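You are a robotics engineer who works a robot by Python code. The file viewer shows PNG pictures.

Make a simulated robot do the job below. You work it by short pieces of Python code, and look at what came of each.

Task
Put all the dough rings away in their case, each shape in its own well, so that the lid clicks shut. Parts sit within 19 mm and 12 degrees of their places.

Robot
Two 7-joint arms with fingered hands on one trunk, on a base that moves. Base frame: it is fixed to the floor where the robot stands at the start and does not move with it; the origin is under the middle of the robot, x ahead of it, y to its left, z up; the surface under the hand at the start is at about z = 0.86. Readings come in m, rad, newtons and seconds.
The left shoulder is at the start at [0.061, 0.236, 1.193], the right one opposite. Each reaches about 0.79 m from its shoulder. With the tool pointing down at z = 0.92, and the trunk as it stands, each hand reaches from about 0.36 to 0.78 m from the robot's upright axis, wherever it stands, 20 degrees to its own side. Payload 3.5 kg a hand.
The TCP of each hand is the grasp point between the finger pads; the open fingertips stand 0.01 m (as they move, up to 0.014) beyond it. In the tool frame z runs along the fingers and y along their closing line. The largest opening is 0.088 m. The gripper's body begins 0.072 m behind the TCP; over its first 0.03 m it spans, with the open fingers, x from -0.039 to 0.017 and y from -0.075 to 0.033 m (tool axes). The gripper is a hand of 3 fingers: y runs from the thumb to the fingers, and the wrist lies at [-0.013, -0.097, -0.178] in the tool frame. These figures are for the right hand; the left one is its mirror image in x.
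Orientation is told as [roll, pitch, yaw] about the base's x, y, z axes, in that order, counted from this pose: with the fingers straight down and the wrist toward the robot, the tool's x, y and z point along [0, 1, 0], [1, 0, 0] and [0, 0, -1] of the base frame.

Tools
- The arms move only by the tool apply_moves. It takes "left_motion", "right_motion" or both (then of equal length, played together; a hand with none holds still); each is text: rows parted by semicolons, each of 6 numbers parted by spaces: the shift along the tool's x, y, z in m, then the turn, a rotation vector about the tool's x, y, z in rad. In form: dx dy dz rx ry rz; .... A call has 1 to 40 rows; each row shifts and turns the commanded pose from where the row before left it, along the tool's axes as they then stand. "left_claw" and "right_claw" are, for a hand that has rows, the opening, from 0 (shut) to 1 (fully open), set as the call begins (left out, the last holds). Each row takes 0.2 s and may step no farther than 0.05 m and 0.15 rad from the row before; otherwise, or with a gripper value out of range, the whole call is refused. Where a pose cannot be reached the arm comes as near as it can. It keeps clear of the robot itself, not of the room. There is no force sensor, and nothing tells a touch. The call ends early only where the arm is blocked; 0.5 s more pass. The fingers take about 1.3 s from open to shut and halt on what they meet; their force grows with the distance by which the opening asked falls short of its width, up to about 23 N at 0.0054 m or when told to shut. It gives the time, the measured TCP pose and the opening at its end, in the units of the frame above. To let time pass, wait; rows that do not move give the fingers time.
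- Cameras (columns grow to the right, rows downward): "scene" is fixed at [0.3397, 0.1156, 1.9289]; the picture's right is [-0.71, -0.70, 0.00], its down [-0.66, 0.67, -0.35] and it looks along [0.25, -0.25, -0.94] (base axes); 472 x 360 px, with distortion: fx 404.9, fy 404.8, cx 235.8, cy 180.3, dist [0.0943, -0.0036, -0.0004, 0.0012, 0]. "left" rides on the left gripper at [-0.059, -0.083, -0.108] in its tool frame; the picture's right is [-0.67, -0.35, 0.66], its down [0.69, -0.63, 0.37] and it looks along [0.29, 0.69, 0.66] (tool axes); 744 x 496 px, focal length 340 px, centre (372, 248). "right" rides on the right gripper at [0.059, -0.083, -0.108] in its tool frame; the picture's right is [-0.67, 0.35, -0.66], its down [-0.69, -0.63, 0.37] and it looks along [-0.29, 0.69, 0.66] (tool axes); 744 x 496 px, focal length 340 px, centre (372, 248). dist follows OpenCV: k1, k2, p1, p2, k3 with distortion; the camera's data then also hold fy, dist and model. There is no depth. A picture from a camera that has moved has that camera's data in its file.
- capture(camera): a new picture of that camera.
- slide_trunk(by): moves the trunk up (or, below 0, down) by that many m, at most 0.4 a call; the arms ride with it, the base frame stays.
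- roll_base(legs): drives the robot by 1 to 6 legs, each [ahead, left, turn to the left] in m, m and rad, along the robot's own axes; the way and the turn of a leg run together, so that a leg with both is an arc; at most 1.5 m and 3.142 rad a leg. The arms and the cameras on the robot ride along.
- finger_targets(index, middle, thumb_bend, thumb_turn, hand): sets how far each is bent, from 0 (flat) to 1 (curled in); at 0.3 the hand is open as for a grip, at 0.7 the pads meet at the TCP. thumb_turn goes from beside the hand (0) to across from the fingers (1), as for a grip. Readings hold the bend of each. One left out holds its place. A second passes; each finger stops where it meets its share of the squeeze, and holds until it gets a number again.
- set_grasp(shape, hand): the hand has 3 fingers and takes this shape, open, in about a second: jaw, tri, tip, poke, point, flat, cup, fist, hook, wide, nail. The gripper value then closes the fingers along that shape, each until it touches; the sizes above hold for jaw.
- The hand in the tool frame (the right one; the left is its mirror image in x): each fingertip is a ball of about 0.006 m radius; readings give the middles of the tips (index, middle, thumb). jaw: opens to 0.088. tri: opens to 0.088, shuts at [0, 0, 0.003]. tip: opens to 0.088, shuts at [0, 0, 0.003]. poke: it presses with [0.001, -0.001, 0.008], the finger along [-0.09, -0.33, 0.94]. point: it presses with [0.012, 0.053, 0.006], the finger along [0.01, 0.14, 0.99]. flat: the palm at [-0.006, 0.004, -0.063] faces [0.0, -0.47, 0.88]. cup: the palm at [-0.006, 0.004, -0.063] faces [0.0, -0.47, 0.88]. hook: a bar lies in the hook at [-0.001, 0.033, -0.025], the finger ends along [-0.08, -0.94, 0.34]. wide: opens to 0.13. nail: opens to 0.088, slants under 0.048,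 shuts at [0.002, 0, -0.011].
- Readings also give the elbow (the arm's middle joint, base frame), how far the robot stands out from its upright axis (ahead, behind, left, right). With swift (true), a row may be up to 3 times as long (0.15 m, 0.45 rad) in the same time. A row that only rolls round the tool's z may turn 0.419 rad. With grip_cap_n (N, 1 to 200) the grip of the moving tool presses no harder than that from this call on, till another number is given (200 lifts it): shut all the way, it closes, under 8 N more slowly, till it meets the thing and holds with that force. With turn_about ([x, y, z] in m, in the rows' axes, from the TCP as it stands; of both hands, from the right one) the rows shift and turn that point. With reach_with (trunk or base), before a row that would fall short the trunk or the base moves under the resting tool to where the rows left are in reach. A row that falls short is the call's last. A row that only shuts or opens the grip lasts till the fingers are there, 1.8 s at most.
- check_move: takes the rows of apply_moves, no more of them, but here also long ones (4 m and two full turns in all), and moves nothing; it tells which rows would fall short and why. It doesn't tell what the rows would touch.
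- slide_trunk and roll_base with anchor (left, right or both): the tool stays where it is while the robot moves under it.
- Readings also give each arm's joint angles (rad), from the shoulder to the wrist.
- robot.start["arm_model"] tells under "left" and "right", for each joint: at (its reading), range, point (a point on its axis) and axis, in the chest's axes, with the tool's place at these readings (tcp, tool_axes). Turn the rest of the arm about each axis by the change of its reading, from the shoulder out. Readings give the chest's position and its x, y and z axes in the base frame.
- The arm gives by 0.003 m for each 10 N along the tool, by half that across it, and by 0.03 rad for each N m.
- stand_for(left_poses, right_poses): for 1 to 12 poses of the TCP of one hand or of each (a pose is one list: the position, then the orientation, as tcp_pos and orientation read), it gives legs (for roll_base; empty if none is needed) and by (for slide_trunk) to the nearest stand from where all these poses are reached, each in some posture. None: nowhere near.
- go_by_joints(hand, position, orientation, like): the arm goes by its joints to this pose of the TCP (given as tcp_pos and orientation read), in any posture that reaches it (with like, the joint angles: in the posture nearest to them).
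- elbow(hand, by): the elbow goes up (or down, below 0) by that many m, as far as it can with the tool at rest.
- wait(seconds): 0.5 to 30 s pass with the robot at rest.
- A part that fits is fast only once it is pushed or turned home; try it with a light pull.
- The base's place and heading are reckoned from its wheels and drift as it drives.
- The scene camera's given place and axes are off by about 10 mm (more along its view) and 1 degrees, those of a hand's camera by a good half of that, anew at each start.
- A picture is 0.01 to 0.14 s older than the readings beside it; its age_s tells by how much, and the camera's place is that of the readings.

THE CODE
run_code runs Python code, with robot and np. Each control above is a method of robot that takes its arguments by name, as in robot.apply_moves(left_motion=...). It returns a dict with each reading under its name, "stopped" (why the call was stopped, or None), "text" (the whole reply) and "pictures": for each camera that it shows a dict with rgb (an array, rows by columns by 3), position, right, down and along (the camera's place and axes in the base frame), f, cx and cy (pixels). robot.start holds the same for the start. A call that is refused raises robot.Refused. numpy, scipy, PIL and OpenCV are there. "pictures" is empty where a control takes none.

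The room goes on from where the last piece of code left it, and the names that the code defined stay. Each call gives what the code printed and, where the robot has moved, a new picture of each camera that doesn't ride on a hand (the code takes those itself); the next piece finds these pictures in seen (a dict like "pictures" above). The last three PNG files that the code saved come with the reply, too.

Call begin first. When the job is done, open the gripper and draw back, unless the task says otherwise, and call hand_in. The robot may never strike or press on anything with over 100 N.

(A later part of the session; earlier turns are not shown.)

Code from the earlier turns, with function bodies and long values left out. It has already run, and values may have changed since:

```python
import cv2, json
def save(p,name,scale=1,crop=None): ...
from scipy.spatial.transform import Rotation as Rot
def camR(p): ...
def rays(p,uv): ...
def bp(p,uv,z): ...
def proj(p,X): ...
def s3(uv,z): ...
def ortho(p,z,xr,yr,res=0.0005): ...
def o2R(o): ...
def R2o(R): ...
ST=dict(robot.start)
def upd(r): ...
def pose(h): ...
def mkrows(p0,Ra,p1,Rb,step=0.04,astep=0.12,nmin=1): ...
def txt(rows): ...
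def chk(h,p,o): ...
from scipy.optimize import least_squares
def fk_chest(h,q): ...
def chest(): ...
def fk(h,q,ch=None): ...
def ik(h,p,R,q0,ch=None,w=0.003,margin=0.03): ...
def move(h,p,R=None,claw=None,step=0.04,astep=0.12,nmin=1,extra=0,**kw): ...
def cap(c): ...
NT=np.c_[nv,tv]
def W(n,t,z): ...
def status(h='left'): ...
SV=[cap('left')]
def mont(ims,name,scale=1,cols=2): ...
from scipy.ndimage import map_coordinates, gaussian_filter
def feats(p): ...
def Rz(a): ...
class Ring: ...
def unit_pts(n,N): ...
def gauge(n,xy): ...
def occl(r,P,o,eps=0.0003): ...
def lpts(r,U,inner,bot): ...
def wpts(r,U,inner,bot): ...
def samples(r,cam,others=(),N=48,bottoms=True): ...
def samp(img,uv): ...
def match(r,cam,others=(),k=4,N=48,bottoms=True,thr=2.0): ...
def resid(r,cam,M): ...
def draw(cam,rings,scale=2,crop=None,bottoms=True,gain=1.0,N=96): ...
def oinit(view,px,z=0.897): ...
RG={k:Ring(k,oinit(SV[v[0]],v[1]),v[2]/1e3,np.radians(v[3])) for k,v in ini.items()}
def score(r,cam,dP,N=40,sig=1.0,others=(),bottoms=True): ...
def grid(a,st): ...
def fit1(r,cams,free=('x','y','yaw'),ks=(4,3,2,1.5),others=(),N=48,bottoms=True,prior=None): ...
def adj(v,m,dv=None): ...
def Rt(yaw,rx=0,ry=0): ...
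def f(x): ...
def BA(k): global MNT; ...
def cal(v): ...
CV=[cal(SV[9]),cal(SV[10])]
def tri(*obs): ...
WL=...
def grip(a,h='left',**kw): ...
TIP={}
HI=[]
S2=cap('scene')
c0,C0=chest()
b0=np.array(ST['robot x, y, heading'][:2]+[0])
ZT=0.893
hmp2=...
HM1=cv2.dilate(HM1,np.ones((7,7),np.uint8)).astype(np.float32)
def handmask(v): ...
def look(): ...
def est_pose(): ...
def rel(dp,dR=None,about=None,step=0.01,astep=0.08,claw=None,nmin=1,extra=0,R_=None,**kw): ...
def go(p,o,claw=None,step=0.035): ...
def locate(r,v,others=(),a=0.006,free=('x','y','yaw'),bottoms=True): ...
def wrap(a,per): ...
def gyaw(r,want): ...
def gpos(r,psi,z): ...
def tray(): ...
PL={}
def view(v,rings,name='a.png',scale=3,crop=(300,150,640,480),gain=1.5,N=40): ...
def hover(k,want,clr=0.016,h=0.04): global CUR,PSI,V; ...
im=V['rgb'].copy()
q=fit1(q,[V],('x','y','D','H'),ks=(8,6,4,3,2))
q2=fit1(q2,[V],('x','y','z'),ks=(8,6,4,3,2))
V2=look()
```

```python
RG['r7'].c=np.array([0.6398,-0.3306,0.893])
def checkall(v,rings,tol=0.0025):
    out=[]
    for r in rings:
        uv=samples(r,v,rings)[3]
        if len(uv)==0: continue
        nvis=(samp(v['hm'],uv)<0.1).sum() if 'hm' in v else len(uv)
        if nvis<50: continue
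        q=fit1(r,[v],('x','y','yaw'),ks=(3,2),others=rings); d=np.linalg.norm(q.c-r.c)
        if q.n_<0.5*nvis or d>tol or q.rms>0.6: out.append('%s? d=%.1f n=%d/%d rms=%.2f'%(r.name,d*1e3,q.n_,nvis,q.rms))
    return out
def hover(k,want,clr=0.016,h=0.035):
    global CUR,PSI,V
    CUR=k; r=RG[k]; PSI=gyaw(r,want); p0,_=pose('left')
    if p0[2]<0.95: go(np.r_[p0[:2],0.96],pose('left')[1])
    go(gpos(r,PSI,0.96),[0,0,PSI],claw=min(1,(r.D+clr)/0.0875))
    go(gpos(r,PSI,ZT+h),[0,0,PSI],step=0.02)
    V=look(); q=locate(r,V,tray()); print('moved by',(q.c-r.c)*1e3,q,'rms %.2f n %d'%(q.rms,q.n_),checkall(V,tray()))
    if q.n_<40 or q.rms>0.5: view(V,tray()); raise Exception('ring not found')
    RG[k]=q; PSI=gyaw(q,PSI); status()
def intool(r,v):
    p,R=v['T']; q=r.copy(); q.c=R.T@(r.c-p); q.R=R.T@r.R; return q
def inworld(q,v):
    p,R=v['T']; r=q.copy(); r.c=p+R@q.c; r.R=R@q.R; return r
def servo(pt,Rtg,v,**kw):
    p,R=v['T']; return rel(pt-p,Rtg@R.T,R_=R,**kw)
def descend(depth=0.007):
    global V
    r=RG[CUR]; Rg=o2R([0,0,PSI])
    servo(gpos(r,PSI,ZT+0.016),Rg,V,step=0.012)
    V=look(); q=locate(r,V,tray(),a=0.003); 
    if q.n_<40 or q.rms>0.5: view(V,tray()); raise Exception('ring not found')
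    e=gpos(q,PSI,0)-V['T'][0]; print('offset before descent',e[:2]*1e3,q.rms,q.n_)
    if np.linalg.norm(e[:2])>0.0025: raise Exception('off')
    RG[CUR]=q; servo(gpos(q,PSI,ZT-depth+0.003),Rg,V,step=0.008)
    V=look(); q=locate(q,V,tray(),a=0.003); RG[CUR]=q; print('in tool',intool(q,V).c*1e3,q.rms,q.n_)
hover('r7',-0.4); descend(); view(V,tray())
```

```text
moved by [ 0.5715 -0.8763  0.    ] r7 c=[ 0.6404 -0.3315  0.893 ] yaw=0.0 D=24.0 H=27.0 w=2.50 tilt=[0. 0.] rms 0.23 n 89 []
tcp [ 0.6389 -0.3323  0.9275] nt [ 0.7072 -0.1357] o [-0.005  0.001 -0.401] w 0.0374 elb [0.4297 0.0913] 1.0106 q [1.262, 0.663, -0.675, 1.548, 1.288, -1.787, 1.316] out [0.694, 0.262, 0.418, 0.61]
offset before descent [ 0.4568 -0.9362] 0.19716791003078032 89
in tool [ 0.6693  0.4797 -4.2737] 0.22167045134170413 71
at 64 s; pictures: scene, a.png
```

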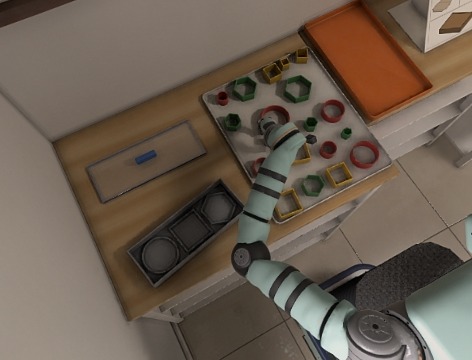

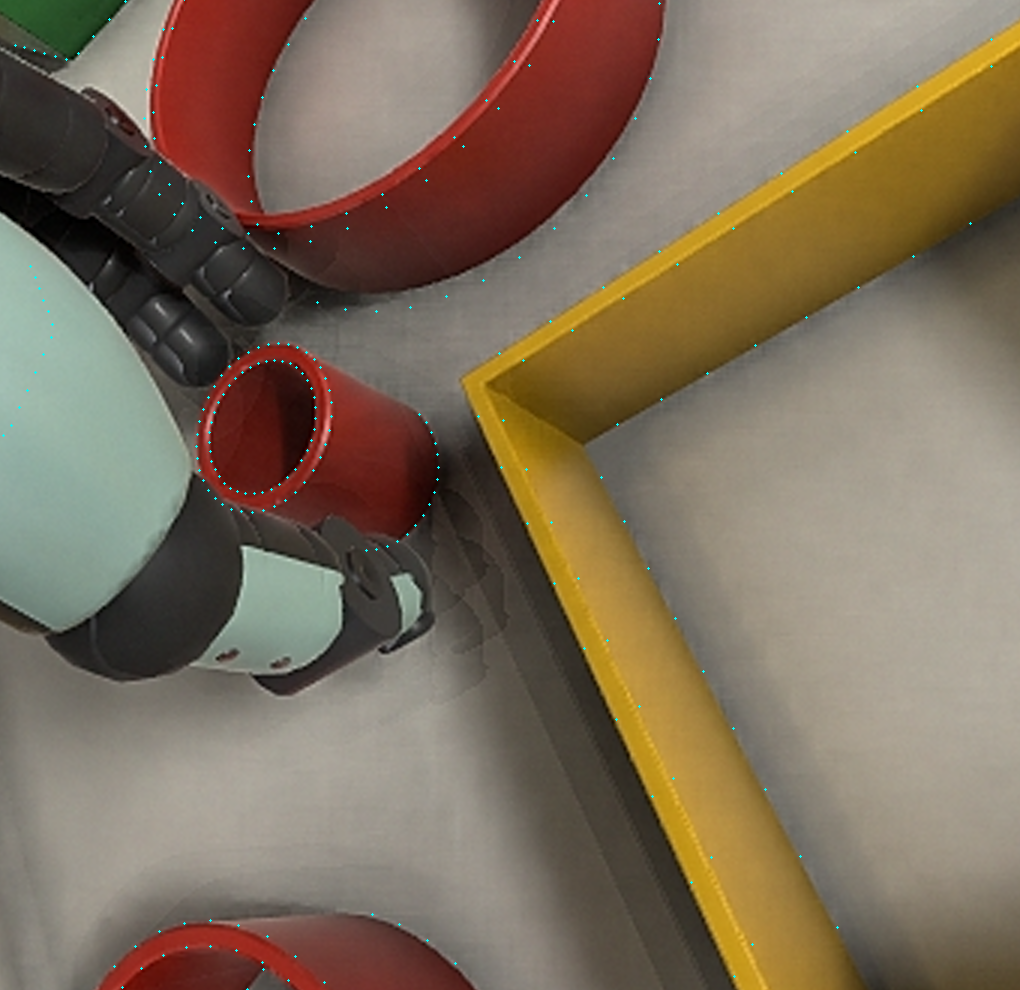

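```python
def fithand(q0,v,first=False):
    r=inworld(q0,v)
    r=fit1(r,[v],('x','y','z','tx','ty','yaw'),ks=(6,4,3,2,1.5) if first else (3,2,1.5),N=72,prior={'z':0.5,'tx':0.05,'ty':0.05})
    q=intool(r,v); print('held: c',q.c*1e3,'tilt(world deg)',np.degrees(r.R[:2,2]).round(1),'yaw %.1f rms %.2f n %d'%(np.degrees(r.yaw),r.rms,r.n_)); return q
def close(capn=6):
    global V,HQ
    q0=intool(RG[CUR],V)
    grip(0,grip_cap_n=capn); print('width',ST['left_width'],np.array(ST['left_fingertips']).ravel()*1e3)
    V=look(); HQ=fithand(q0,V,True)
def lift():
    global V,HQ
    rel([0,0,0.02],step=0.007); rel([0,0,0.045],step=0.025)
    V=look(); HQ=fithand(HQ,V,True); print('width',ST['left_width'])
close(); view(V,[inworld(HQ,V)],'a.png')
lift(); view(V,[inworld(HQ,V)],'b.png')
q=locate(RG['r1'],V,a=0.012); print(q,q.rms,q.n_,q.c-RG['r1'].c)
```

```text
width 0.0157 [ -5.4  14.8   3.8   8.4  13.5   4.   -0.3 -15.8   3.3]
held: c [-0.3338  0.8427 -4.0622] tilt(world deg) [ 1.4 -1.1] yaw 0.0 rms 0.16 n 38
held: c [-0.0546  0.7382 -4.0743] tilt(world deg) [1.7 0.2] yaw -0.0 rms 0.06 n 31
width 0.0161
r1 c=[ 0.6727 -0.3959  0.893 ] yaw=0.0 D=84.0 H=27.0 w=2.50 tilt=[0. 0.] 0.25036324961319073 128 [ 0.0014 -0.0034  0.    ]
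at 67 s; pictures: scene, a.png, b.png
```

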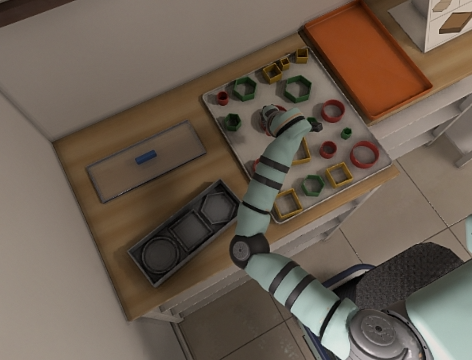

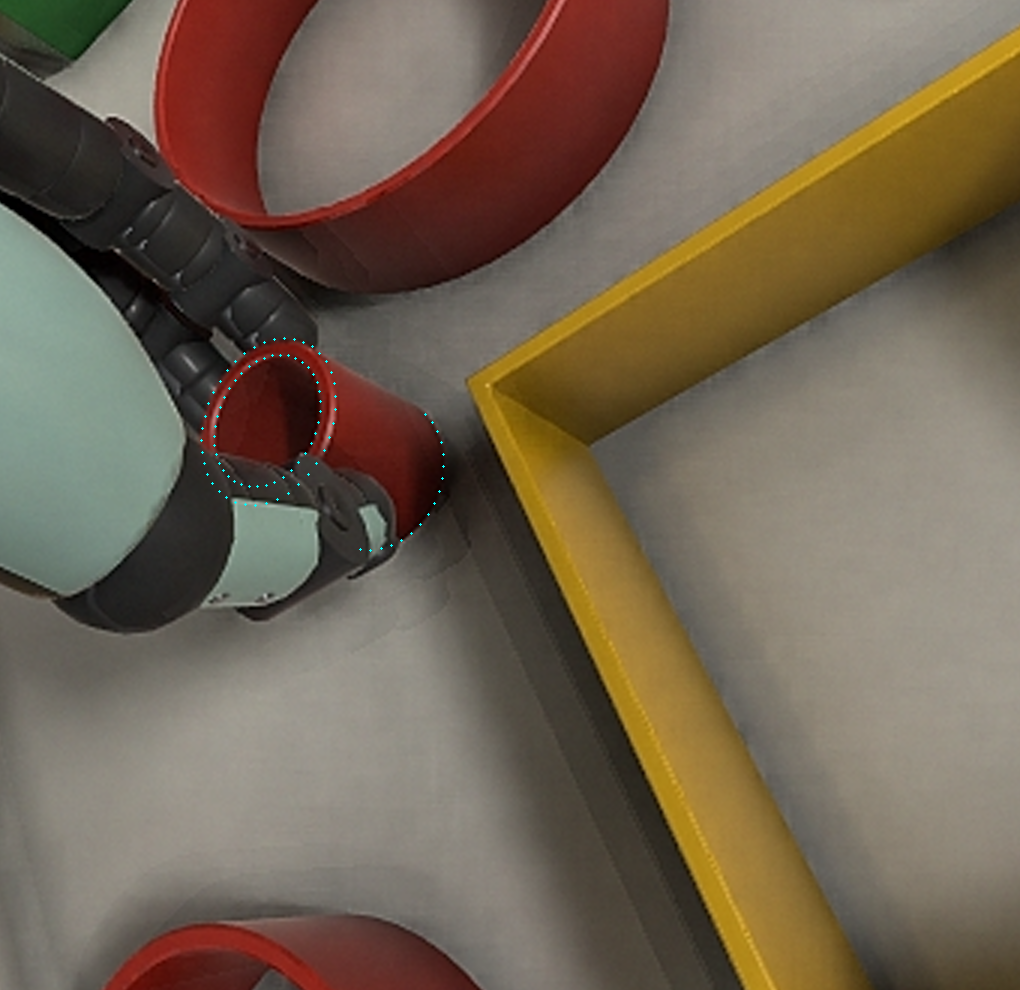

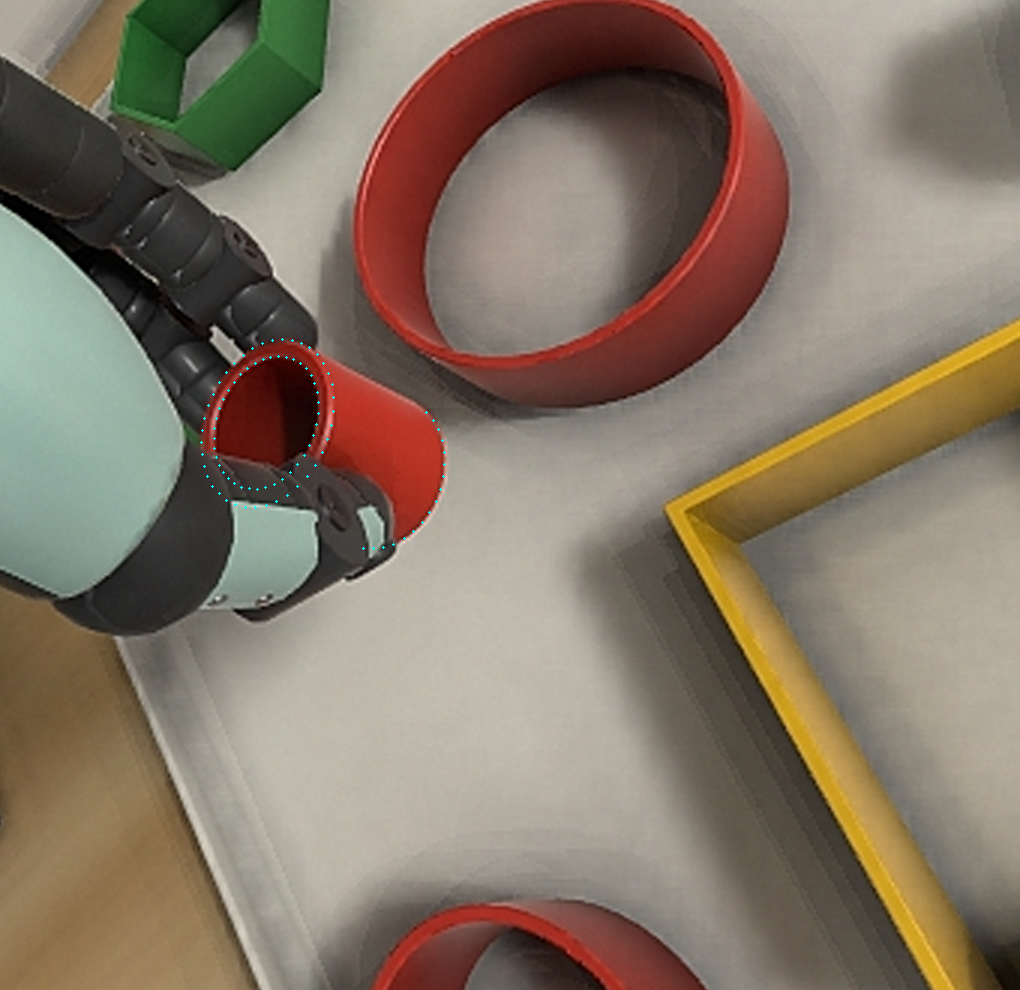

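```python
RG['r1']=q
def lpts(r,U,inner,bot):
    P=np.c_[U*(r.D/2-r.w*inner)[:,None],-r.H*bot]; P[:,1]+=U[:,1]*getattr(r,'ext',0); return P
_occl=occl
def occl(r,P,o,eps=0.0003):
    ext=getattr(r,'ext',0)
    if not ext: return _occl(r,P,o,eps)
    Pl=(P-r.c)@r.R; ol=(o-r.c)@r.R; d=ol-Pl
    t0=(-r.H+eps-Pl[:,2])/d[:,2]; t1=(-eps-Pl[:,2])/d[:,2]
    a=np.clip(np.minimum(t0,t1),0,1); b=np.clip(np.maximum(t0,t1),0,1)
    ts=a[:,None]+(b-a)[:,None]*np.linspace(0,1,24); xy=np.abs(Pl[:,None,:2]+ts[...,None]*d[:,None,:2]); g=np.maximum(xy[...,0],xy[...,1]-ext)
    return (b>a)&(g.min(1)<r.D/2-eps)&(g.max(1)>r.D/2-r.w+eps)
CP=dict(x=0.608,y=0.0088,yaw=np.radians(-5.1),zw=0.879,zb=0.898,Dy=0.0845,Dg=0.0845,Dr=0.0945,ww=0.003,oy=-0.003,og=-0.0987,orr=0.096,W=0.115,L=0.307,wb=0.003)
def case(cp=None):
    c=cp or CP; R=Rz(c['yaw']); o=np.array([c['x'],c['y'],0])
    d={'y':Ring('Wy',o+R@[0,c['oy'],c['zw']],c['Dy'],c['yaw'],0.011,c['ww'],4,'k'),'g':Ring('Wg',o+R@[0,c['og'],c['zw']],c['Dg'],c['yaw']+np.pi/2,0.011,c['ww'],6,'k'),'r':Ring('Wr',o+R@[0,c['orr'],c['zw']],c['Dr'],c['yaw'],0.011,c['ww'],0,'k')}
    b=Ring('B',o+[0,0,c['zb']],c['W'],c['yaw'],0.034,c['wb'],4,'b'); b.ext=(c['L']-c['W'])/2; d['b']=b; return d
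def addb(v):
    F=feats(v)
    if 'b' not in F:
        im=v['rgb'].astype(np.float32); F['b']=gaussian_filter(im[...,2]*1.5-im[...,0]*0.6,0.6)
def caseBA(views,keys,k,dv=None):
    dv=np.zeros((len(views),6)) if dv is None else dv; cs=case(); Ms=[]
    for i,v in enumerate(views):
        addb(v); c=adj(v,np.zeros(6),dv[i])
        for nm,r in cs.items():
            M=match(r,c,[cs['b']],k,N=48 if nm!='b' else 120,bottoms=False)
            if M is not None: Ms.append((i,nm,M))
    def f(x):
        cp=dict(CP); cp.update(zip(keys,x)); cs=case(cp); d=x[len(keys):].reshape(-1,6); cc=[adj(v,np.zeros(6),d[i]) for i,v in enumerate(views)]
        return np.concatenate([resid(cs[nm],cc[i],M) for i,nm,M in Ms]+[(d/np.array([.0005]*3+[.001]*3)*0.5).ravel()])
    s=least_squares(f,np.r_[[CP[k_] for k_ in keys],dv.ravel()],loss='soft_l1',f_scale=0.4,x_scale=0.001,max_nfev=20)
    CP.update(zip(keys,s.x)); print(len(s.fun),1.48*np.median(np.abs(s.fun))); return s.x[len(keys):].reshape(-1,6)
dv=None
for k in (5,3,2,1.5): dv=caseBA(CV[:6],list(CP),k,dv)
print({k:round(float(v),4) for k,v in CP.items()}); print(dv*1e3)
mont([draw(adj(CV[i],np.zeros(6),dv[i]),list(case().values()),1.5,(300,100,744,496),False,1.8,60) for i in (2,3,4,5)],'m1.png')
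```

```text
1802 0.15833585790965352
1791 0.1520939601766846
1791 0.14938227935725007
1787 0.14661156744168335
{'x': 0.608, 'y': 0.0096, 'yaw': -0.0889, 'zw': 0.8793, 'zb': 0.9003, 'Dy': 0.0841, 'Dg': 0.0841, 'Dr': 0.0937, 'ww': 0.0029, 'oy': -0.004, 'og': -0.0996, 'orr': 0.0956, 'W': 0.1145, 'L': 0.309, 'wb': 0.0029}
[[-0.4021  0.3394 -0.1397  0.805  -0.3758  0.7521]
 [-0.1936  0.2605  0.1212 -0.3978 -0.1016  0.248 ]
 [ 0.2332 -0.5013  0.2484 -0.754  -0.0868  0.2418]
 [ 0.2716 -0.2375 -0.2427 -0.6046 -0.1582 -1.3202]
 [-0.0898  0.382  -0.1765 -0.1944 -0.3045  0.3083]
 [ 0.125  -0.2933  0.1929  0.0374 -0.5117 -1.0581]]
at 67 s; pictures: m1.png
```

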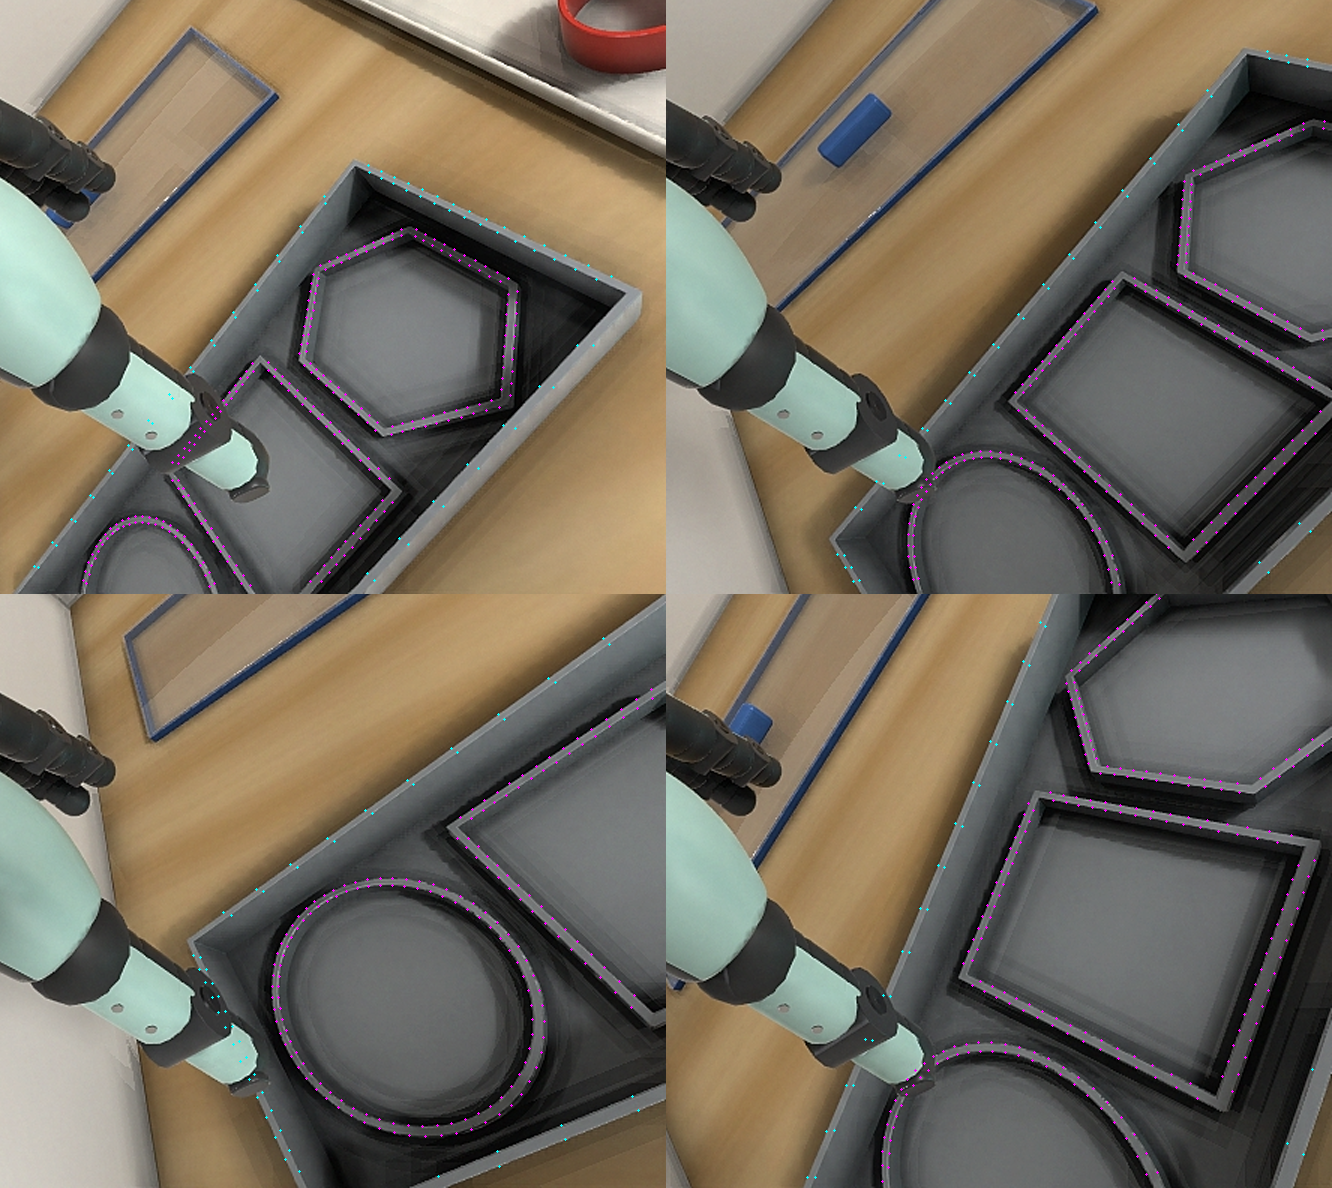

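```python
ZF=0.8673
def c2w(q,cp=None):
    c=cp or CP; R=Rz(c['yaw']); r=q.copy(); r.c=np.array([c['x'],c['y'],0])+R@q.c; r.R=R@q.R; return r
def w2c(r):
    R=Rz(CP['yaw']); q=r.copy(); q.c=R.T@(r.c-np.array([CP['x'],CP['y'],0])); q.R=R.T@r.R; return q
def placed(): return [c2w(q) for q in PL.values()]
def shiftv(v,d):
    o=dict(v); o['position']=v['position']+d; o['T']=(v['T'][0]+d,v['T'][1]); return o
def fitcase(v,held=(),coarse=0.0,ks=(3,2,1.5),quiet=False):
    addb(v); old=np.array([CP['x'],CP['y'],CP['yaw']])
    if coarse:
        cs=case(); G=grid(coarse,0.001); oth=[cs['b']]+placed()+list(held)
        tot=sum(score(r,v,G,N=60,sig=1.2,others=oth,bottoms=False)[0] for r in cs.values()); d=G[tot.argmax()]; CP['x']+=d[0]; CP['y']+=d[1]; ks=(5,)+tuple(ks)
    dz=0.
    for k in ks:
        cs=case(); oth=[cs['b']]+placed()+list(held); c=shiftv(v,np.array([0,0,dz]))
        Ms=[(nm,match(r,c,oth,k,N=60 if nm!='b' else 200,bottoms=False)) for nm,r in cs.items()]; Ms=[m for m in Ms if m[1] is not None]
        x0=np.array([CP['x'],CP['y'],CP['yaw'],dz])
        def f(x):
            cp=dict(CP); cp.update(x=x[0],y=x[1],yaw=x[2]); cs=case(cp); c=shiftv(v,np.array([0,0,x[3]]))
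            return np.concatenate([resid(cs[nm],c,M) for nm,M in Ms]+[[x[3]/0.0006*0.5,(x[2]-old[2])/0.005*0.5]])
        s=least_squares(f,x0,loss='soft_l1',f_scale=0.3,x_scale=0.001,max_nfev=20); CP.update(x=s.x[0],y=s.x[1],yaw=s.x[2]); dz=s.x[3]
    rms=1.48*np.median(np.abs(s.fun)); d=(s.x[:3]-old)*1e3
    if not quiet: print('case shift %s dz %.1f rms %.2f n %d'%(d.round(1),dz*1e3,rms,len(s.fun)))
    if rms>0.5 or len(s.fun)<40: raise Exception('case fit poor')
    return shiftv(v,np.array([0,0,dz]))
def target_pose(HQ,top,yaw,v,level=True):
    # tool pose that puts the held ring's top centre at top, level, with this yaw (None: keep)
    p,R=v['T']; r=inworld(HQ,v); z=r.R[:,2]
    ax=np.cross(z,[0,0,1.]); A=Rot.from_rotvec(ax).as_matrix() if level else np.eye(3)
    r.R=A@r.R
    if yaw is not None and r.n: A=Rz(wrap(yaw-r.yaw,2*np.pi/r.n))@A
    Rn=A@R; return np.array(top)-Rn@HQ.c,Rn
def carry(want,coarse=0.005):
    global V,HQ
    col=CUR[0]; w=case()[col]; r=inworld(HQ,V); psi=R2o(V['T'][1])[2]
    psi2=want if r.n==0 else want+wrap(psi+(w.yaw-r.yaw)-want,2*np.pi/r.n)
    Rg=o2R([0,0,psi2]); p=w.c-Rg@HQ.c; p[2]=0.965; go(p,Rg)
    p[2]=0.945; go(p,Rg)
    V=look(); HQ=fithand(HQ,V); V=fitcase(V,[inworld(HQ,V)],coarse); status()
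def show(name='a.png',held=True,crop=(300,150,660,490)):
    view(V,list(case().values())[:3]+placed()+([inworld(HQ,V)] if held else []),name,crop=crop,gain=1.7)
def err(top,yaw):
    r=inworld(HQ,V); b=r.c-r.H*r.R[:,2]; return (b-[top[0],top[1],ZF])*1e3, (np.degrees(wrap(r.yaw-yaw,2*np.pi/r.n)) if r.n else 0)
def to_h(h,xy=None,yaw=None,step=0.008,level=True,first=False):
    # ring bottom to h above the well floor
    global V,HQ
    w=case()[CUR[0]]; d=np.zeros(2) if xy is None else np.array(xy); dy=yaw or 0
    p,R=target_pose(HQ,[w.c[0]+d[0],w.c[1]+d[1],ZF+0.027+h],w.yaw+dy,V,level); servo(p,R,V,step=step)
    V=look(); old=HQ; HQ=fithand(HQ,V,first); V=fitcase(V,[inworld(HQ,V)]); w=case()[CUR[0]]
    e,ey=err(w.c,w.yaw); slip=(HQ.c-old.c)*1e3; print('  h=%.0f: bottom offset'%(h*1e3),e.round(1),'yaw err %.1f'%ey,'slip',slip.round(1)); return e,ey,slip
carry(-0.2); to_h(0.02); show()
```

```text
held: c [ 0.713   0.8972 -3.9469] tilt(world deg) [0.9 1.1] yaw 11.2 rms 0.10 n 32
case shift [ 0.1  0.2 -0.2] dz 0.1 rms 0.19 n 404
tcp [0.6179 0.1047 0.9435] nt [0.5622 0.277 ] o [ 0.    -0.006 -0.2  ] w 0.0187 elb [0.1918 0.2874] 1.0365 q [0.192, 1.361, 0.325, 1.702, 1.684, -1.494, 0.648] out [0.537, 0.262, 0.605, 0.608]
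held: c [ 0.7184  1.161  -3.7454] tilt(world deg) [ 0.3 -0.3] yaw 11.8 rms 0.14 n 32
case shift [ 0.6 -0.4  0.3] dz 1.0 rms 0.27 n 352
  h=20: bottom offset [-0.2  1.3 20.4] yaw err 0.0 slip [0.  0.3 0.2]
at 73 s; pictures: scene, a.png
```

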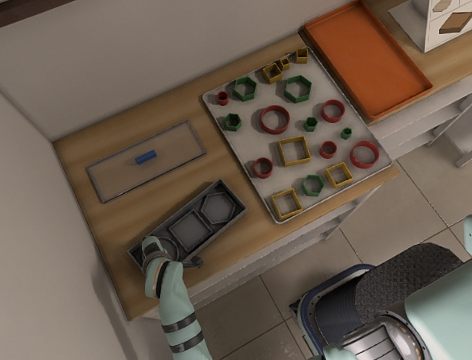

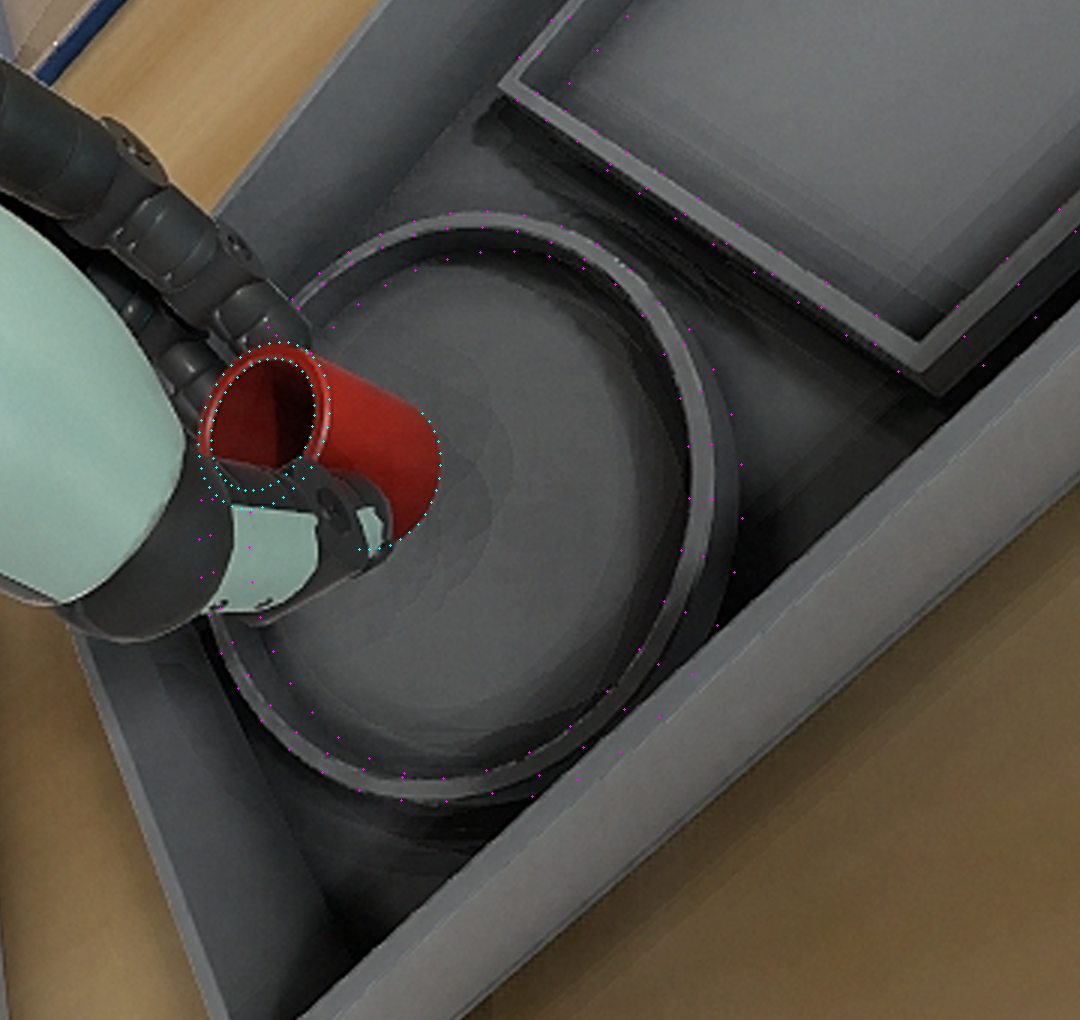

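```python
ZF=0.8693
def release(clr=0.011):
    global V
    r=inworld(HQ,V); D=r.D
    grip(min(1,(D+clr)/0.0875)); print('width',ST['left_width'])
    rel([0,0,0.016],step=0.008); rel([0,0,0.03],step=0.03)
    V=look(); r.R=Rz(r.yaw); r.c[2]=ZF+0.027; V=fitcase(V,[r])
    oth=[case()['b']]+placed()
    q=locate(r,V,oth,a=0.002,free=('x','y','yaw')); q6=fit1(q,[V],('x','y','z','tx','ty','yaw'),ks=(3,2,1.5),others=oth,N=72)
    w=case()[CUR[0]]; PL[CUR]=w2c(q)
    print('PLACED',CUR,'offset',((q.c-w.c)[:2]*1e3).round(1),'yaw %.1f'%(np.degrees(wrap(q.yaw-w.yaw,2*np.pi/q.n)) if q.n else 0),'rms %.2f n %d'%(q.rms,q.n_),'| free fit: top z %.4f tilt'%q6.c[2],np.degrees(q6.R[:2,2]).round(1))
    return q
to_h(0.005); to_h(0.0003); release(); show(held=False)
```

```text
held: c [ 0.7228  1.3448 -3.5911] tilt(world deg) [ 0.4 -0.2] yaw 11.8 rms 0.08 n 35
case shift [ 0.1 -0.2  0.7] dz -0.4 rms 0.31 n 339
  h=5: bottom offset [-0.8 -0.4  5.7] yaw err 0.0 slip [0.  0.2 0.2]
held: c [ 1.2357  1.1423 -3.3254] tilt(world deg) [-0.4  0.4] yaw 11.8 rms 0.15 n 34
case shift [-0.5  0.5  0.2] dz -0.2 rms 0.28 n 334
  h=0: bottom offset [ 0.5 -0.2 -0.2] yaw err 0.0 slip [ 0.5 -0.2  0.3]
width 0.0327
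case shift [-0.   0.2 -0.6] dz 0.2 rms 0.27 n 408
PLACED r7 offset [-0.8 -0.3] yaw 0.0 rms 0.18 n 86 | free fit: top z 0.8962 tilt [ 0.2 -0.1]
at 77 s; pictures: scene, a.png
```

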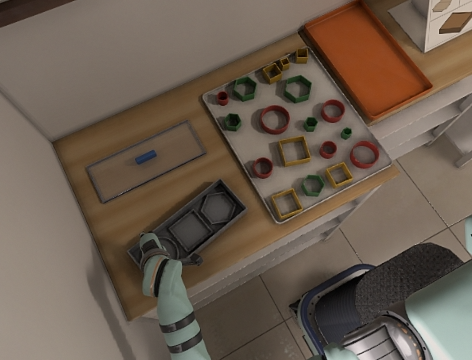

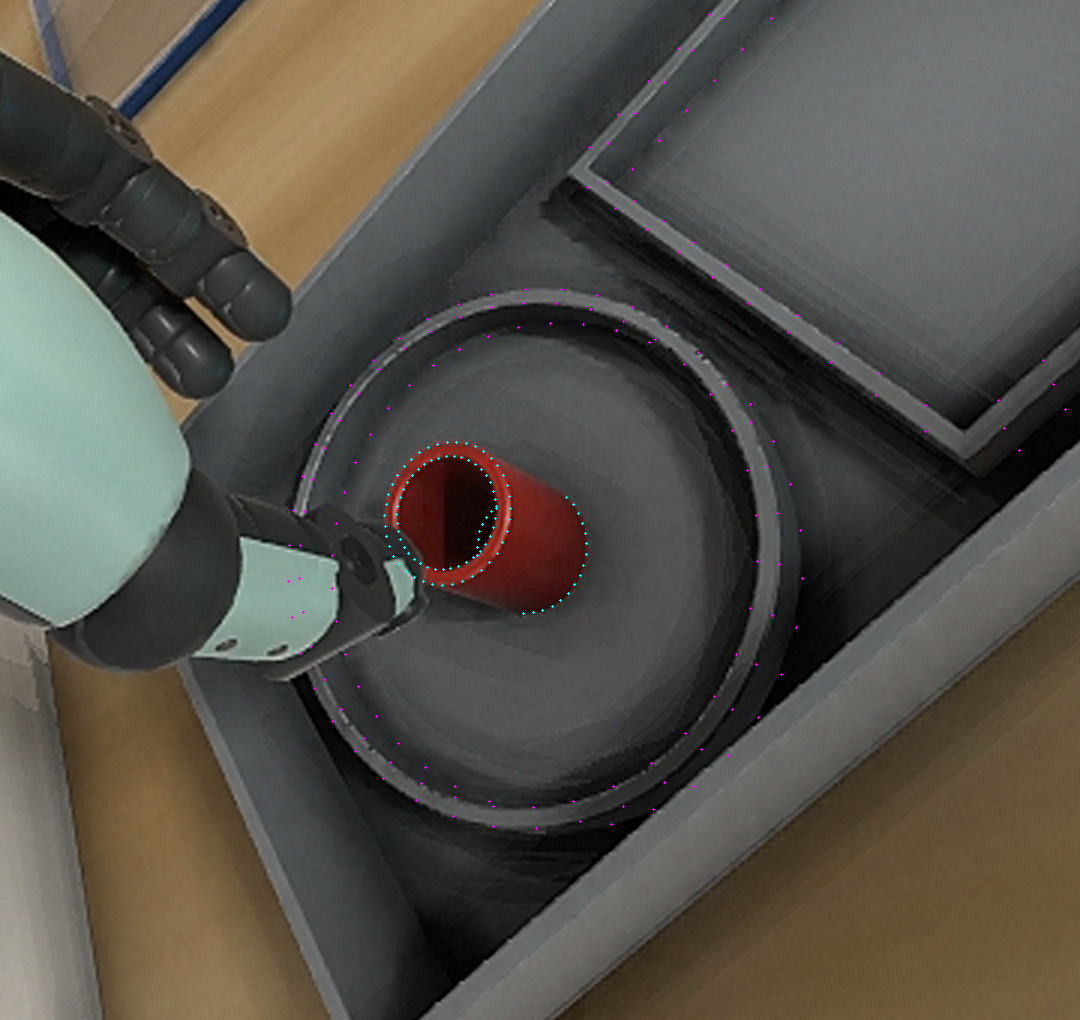

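```python
def foot(r,psi,Wd):
    R=o2R([0,0,psi]); p=gpos(r,psi,0); pts=[]
    for x,s_ in((-0.0055,1),(0.0088,1),(0,-1)):
        for e in(0,0.005): pts.append((p+R@[x,s_*(Wd/2+0.006+e),0])[:2])
    return np.array(pts)
def clear(r,psi,Wd,others):
    P=foot(r,psi,Wd); best=(1,None)
    for q in others:
        if q.name==r.name: continue
        l=(P-q.c[:2])@q.R[:2,:2]
        if getattr(q,'ext',0): d=(q.D/2-q.w-np.maximum(np.abs(l[:,0]),np.abs(l[:,1])-q.ext)).min()-0.0065
        else: d=(gauge(q.n,l)-q.D/2).min()-0.0065
        if d<best[0]: best=(d,q.name)
    return best
def opts(k,clr=0.014):
    r=RG[k]; ps=np.radians(np.arange(-80,41,15)) if r.n==0 else [a for a in r.yaw+np.arange(-6,7)*2*np.pi/r.n if -1.6<a<0.9]
    s=k+': '
    for a in ps:
        d,nm=clear(r,a,r.D+clr,tray()); q,e=ik('left',gpos(r,a,0.889),o2R([0,0,a]),np.array([1.3,0.7,-0.6,1.5,1.4,-1.8,1.3]))
        s+='%.2f:%.0f%s  '%(a,d*1e3,'' if e<0.001 else '(X)')
    print(s)
for k in sorted(RG):
    if k not in PL: opts(k)
hover('g6',-0.22); descend(); view(V,tray())
```

```text
g1: -1.53:24(X)  -0.49:13(X)  0.56:15(X)  
g2: -1.55:11(X)  -0.50:43(X)  0.55:17(X)  
g3: -0.84:20  0.20:19  
g4: -0.90:25  0.14:29  
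g5: -0.80:19  0.25:21  
g6: -1.27:21  -0.22:7  0.83:22  
r1: -1.40:22  -1.13:17  -0.87:9  -0.61:7  -0.35:9  -0.09:14  0.17:24  0.44:19  0.70:20(X)  
r2: -1.40:15  -1.13:25  -0.87:21  -0.61:9  -0.35:7  -0.09:7  0.17:10  0.44:18  0.70:12  
r3: -1.40:12  -1.13:24  -0.87:21  -0.61:14  -0.35:11  -0.09:14  0.17:25  0.44:24(X)  0.70:16(X)  
r4: -1.40:19  -1.13:27  -0.87:37  -0.61:39  -0.35:38  -0.09:33  0.17:24  0.44:17  0.70:12  
r5: -1.40:15  -1.13:18  -0.87:12  -0.61:8  -0.35:8  -0.09:9  0.17:14  0.44:14  0.70:11(X)  
r6: -1.40:1(X)  -1.13:10(X)  -0.87:18(X)  -0.61:17(X)  -0.35:19(X)  -0.09:25(X)  0.17:26(X)  0.44:17(X)  0.70:9(X)  
y1: -0.58:11  
y2: -0.42:39  
y3: -0.38:8  
y4: -0.27:15(X)  
y5: -0.81:31(X)  0.76:8(X)  
y6: -0.43:18(X)  
moved by [0.3499 0.5335 0.    ] g6 c=[ 0.4947 -0.506   0.893 ] yaw=-12.4 D=24.0 H=27.0 w=2.50 tilt=[0. 0.] rms 0.17 n 83 []
tcp [ 0.4932 -0.5066  0.9287] nt [ 0.6175 -0.3444] o [ 0.     0.003 -0.22 ] w 0.0383 elb [ 0.4549 -0.061 ] 1.0526 q [1.578, 0.239, -1.021, 1.442, 1.403, -2.131, 2.129] out [0.603, 0.262, 0.302, 0.611]
offset before descent [0.7762 0.5986] 0.24057787286474547 79
in tool [ 0.2462  0.3637 -3.709 ] 0.11204386110132104 60
at 85 s; pictures: scene, a.png
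```

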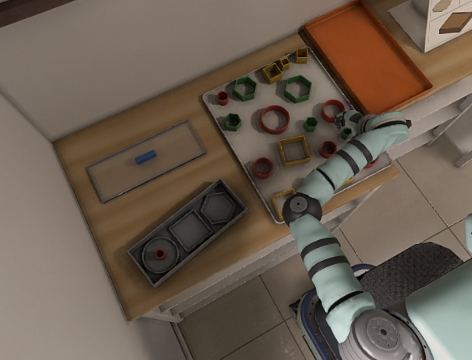

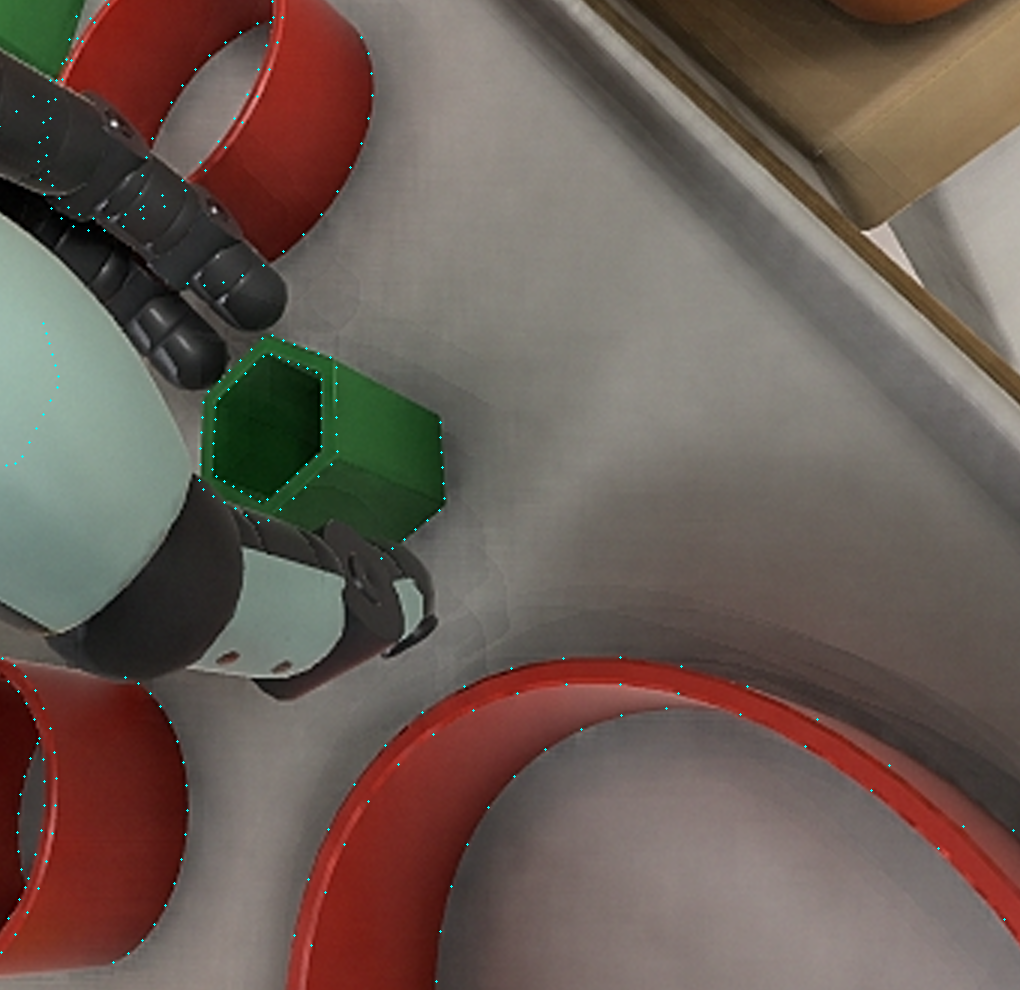

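```python
close(); lift(); carry(-0.4); to_h(0.02); show('a.png'); to_h(0.005); e,ey,sl=to_h(0.0003)
if np.abs(e[:2]).max()<1.2 and abs(ey)<3: release(); show('b.png',held=False)
```

```text
width 0.021 [ -4.6  14.8   3.1   8.4  13.8   2.7   0.5 -17.7   1. ]
held: c [-0.1219 -0.6508 -3.6315] tilt(world deg) [1.1 1.1] yaw -10.5 rms 0.10 n 33
held: c [-0.6411 -0.5341 -3.6063] tilt(world deg) [1.2 0.4] yaw -10.3 rms 0.09 n 33
width 0.0196
held: c [-1.254  -0.7523 -3.6363] tilt(world deg) [1.  1.4] yaw -36.0 rms 0.12 n 34
case shift [-0.2  0.1 -1.7] dz 0.6 rms 0.19 n 309
tcp [ 0.6017 -0.0889  0.9451] nt [0.602  0.0869] o [-0.003 -0.003 -0.648] w 0.0181 elb [0.2746 0.2579] 1.0196 q [0.661, 1.232, -0.126, 1.895, 1.719, -1.583, 0.684] out [0.581, 0.262, 0.58, 0.609]
held: c [-1.3389 -0.3797 -3.2947] tilt(world deg) [-0.2 -0.4] yaw -36.6 rms 0.11 n 34
case shift [ 0.2 -0.6  0.8] dz -0.1 rms 0.19 n 299
  h=20: bottom offset [-0.1  0.6 19.6] yaw err -1.5 slip [-0.1  0.4  0.3]
held: c [-1.0654 -0.352  -3.3588] tilt(world deg) [ 0.8 -0.3] yaw -35.2 rms 0.13 n 35
case shift [ 0.1  0.4 -0.6] dz 0.4 rms 0.26 n 297
  h=5: bottom offset [0.7 0.6 5.2] yaw err -0.0 slip [ 0.3  0.  -0.1]
held: c [-1.1504 -0.1678 -3.315 ] tilt(world deg) [-0.2  0.3] yaw -36.7 rms 0.09 n 36
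case shift [ 0.9 -1.4  2. ] dz 0.0 rms 0.24 n 297
  h=0: bottom offset [-0.5  0.2  1.1] yaw err -1.7 slip [-0.1  0.2  0. ]
width 0.0335
case shift [-0.4  1.  -1.9] dz 0.8 rms 0.19 n 324
PLACED g6 offset [-0.6 -0.2] yaw -4.8 rms 0.28 n 91 | free fit: top z 0.8963 tilt [0.4 0.4]
at 99 s; pictures: scene, a.png, b.png
```

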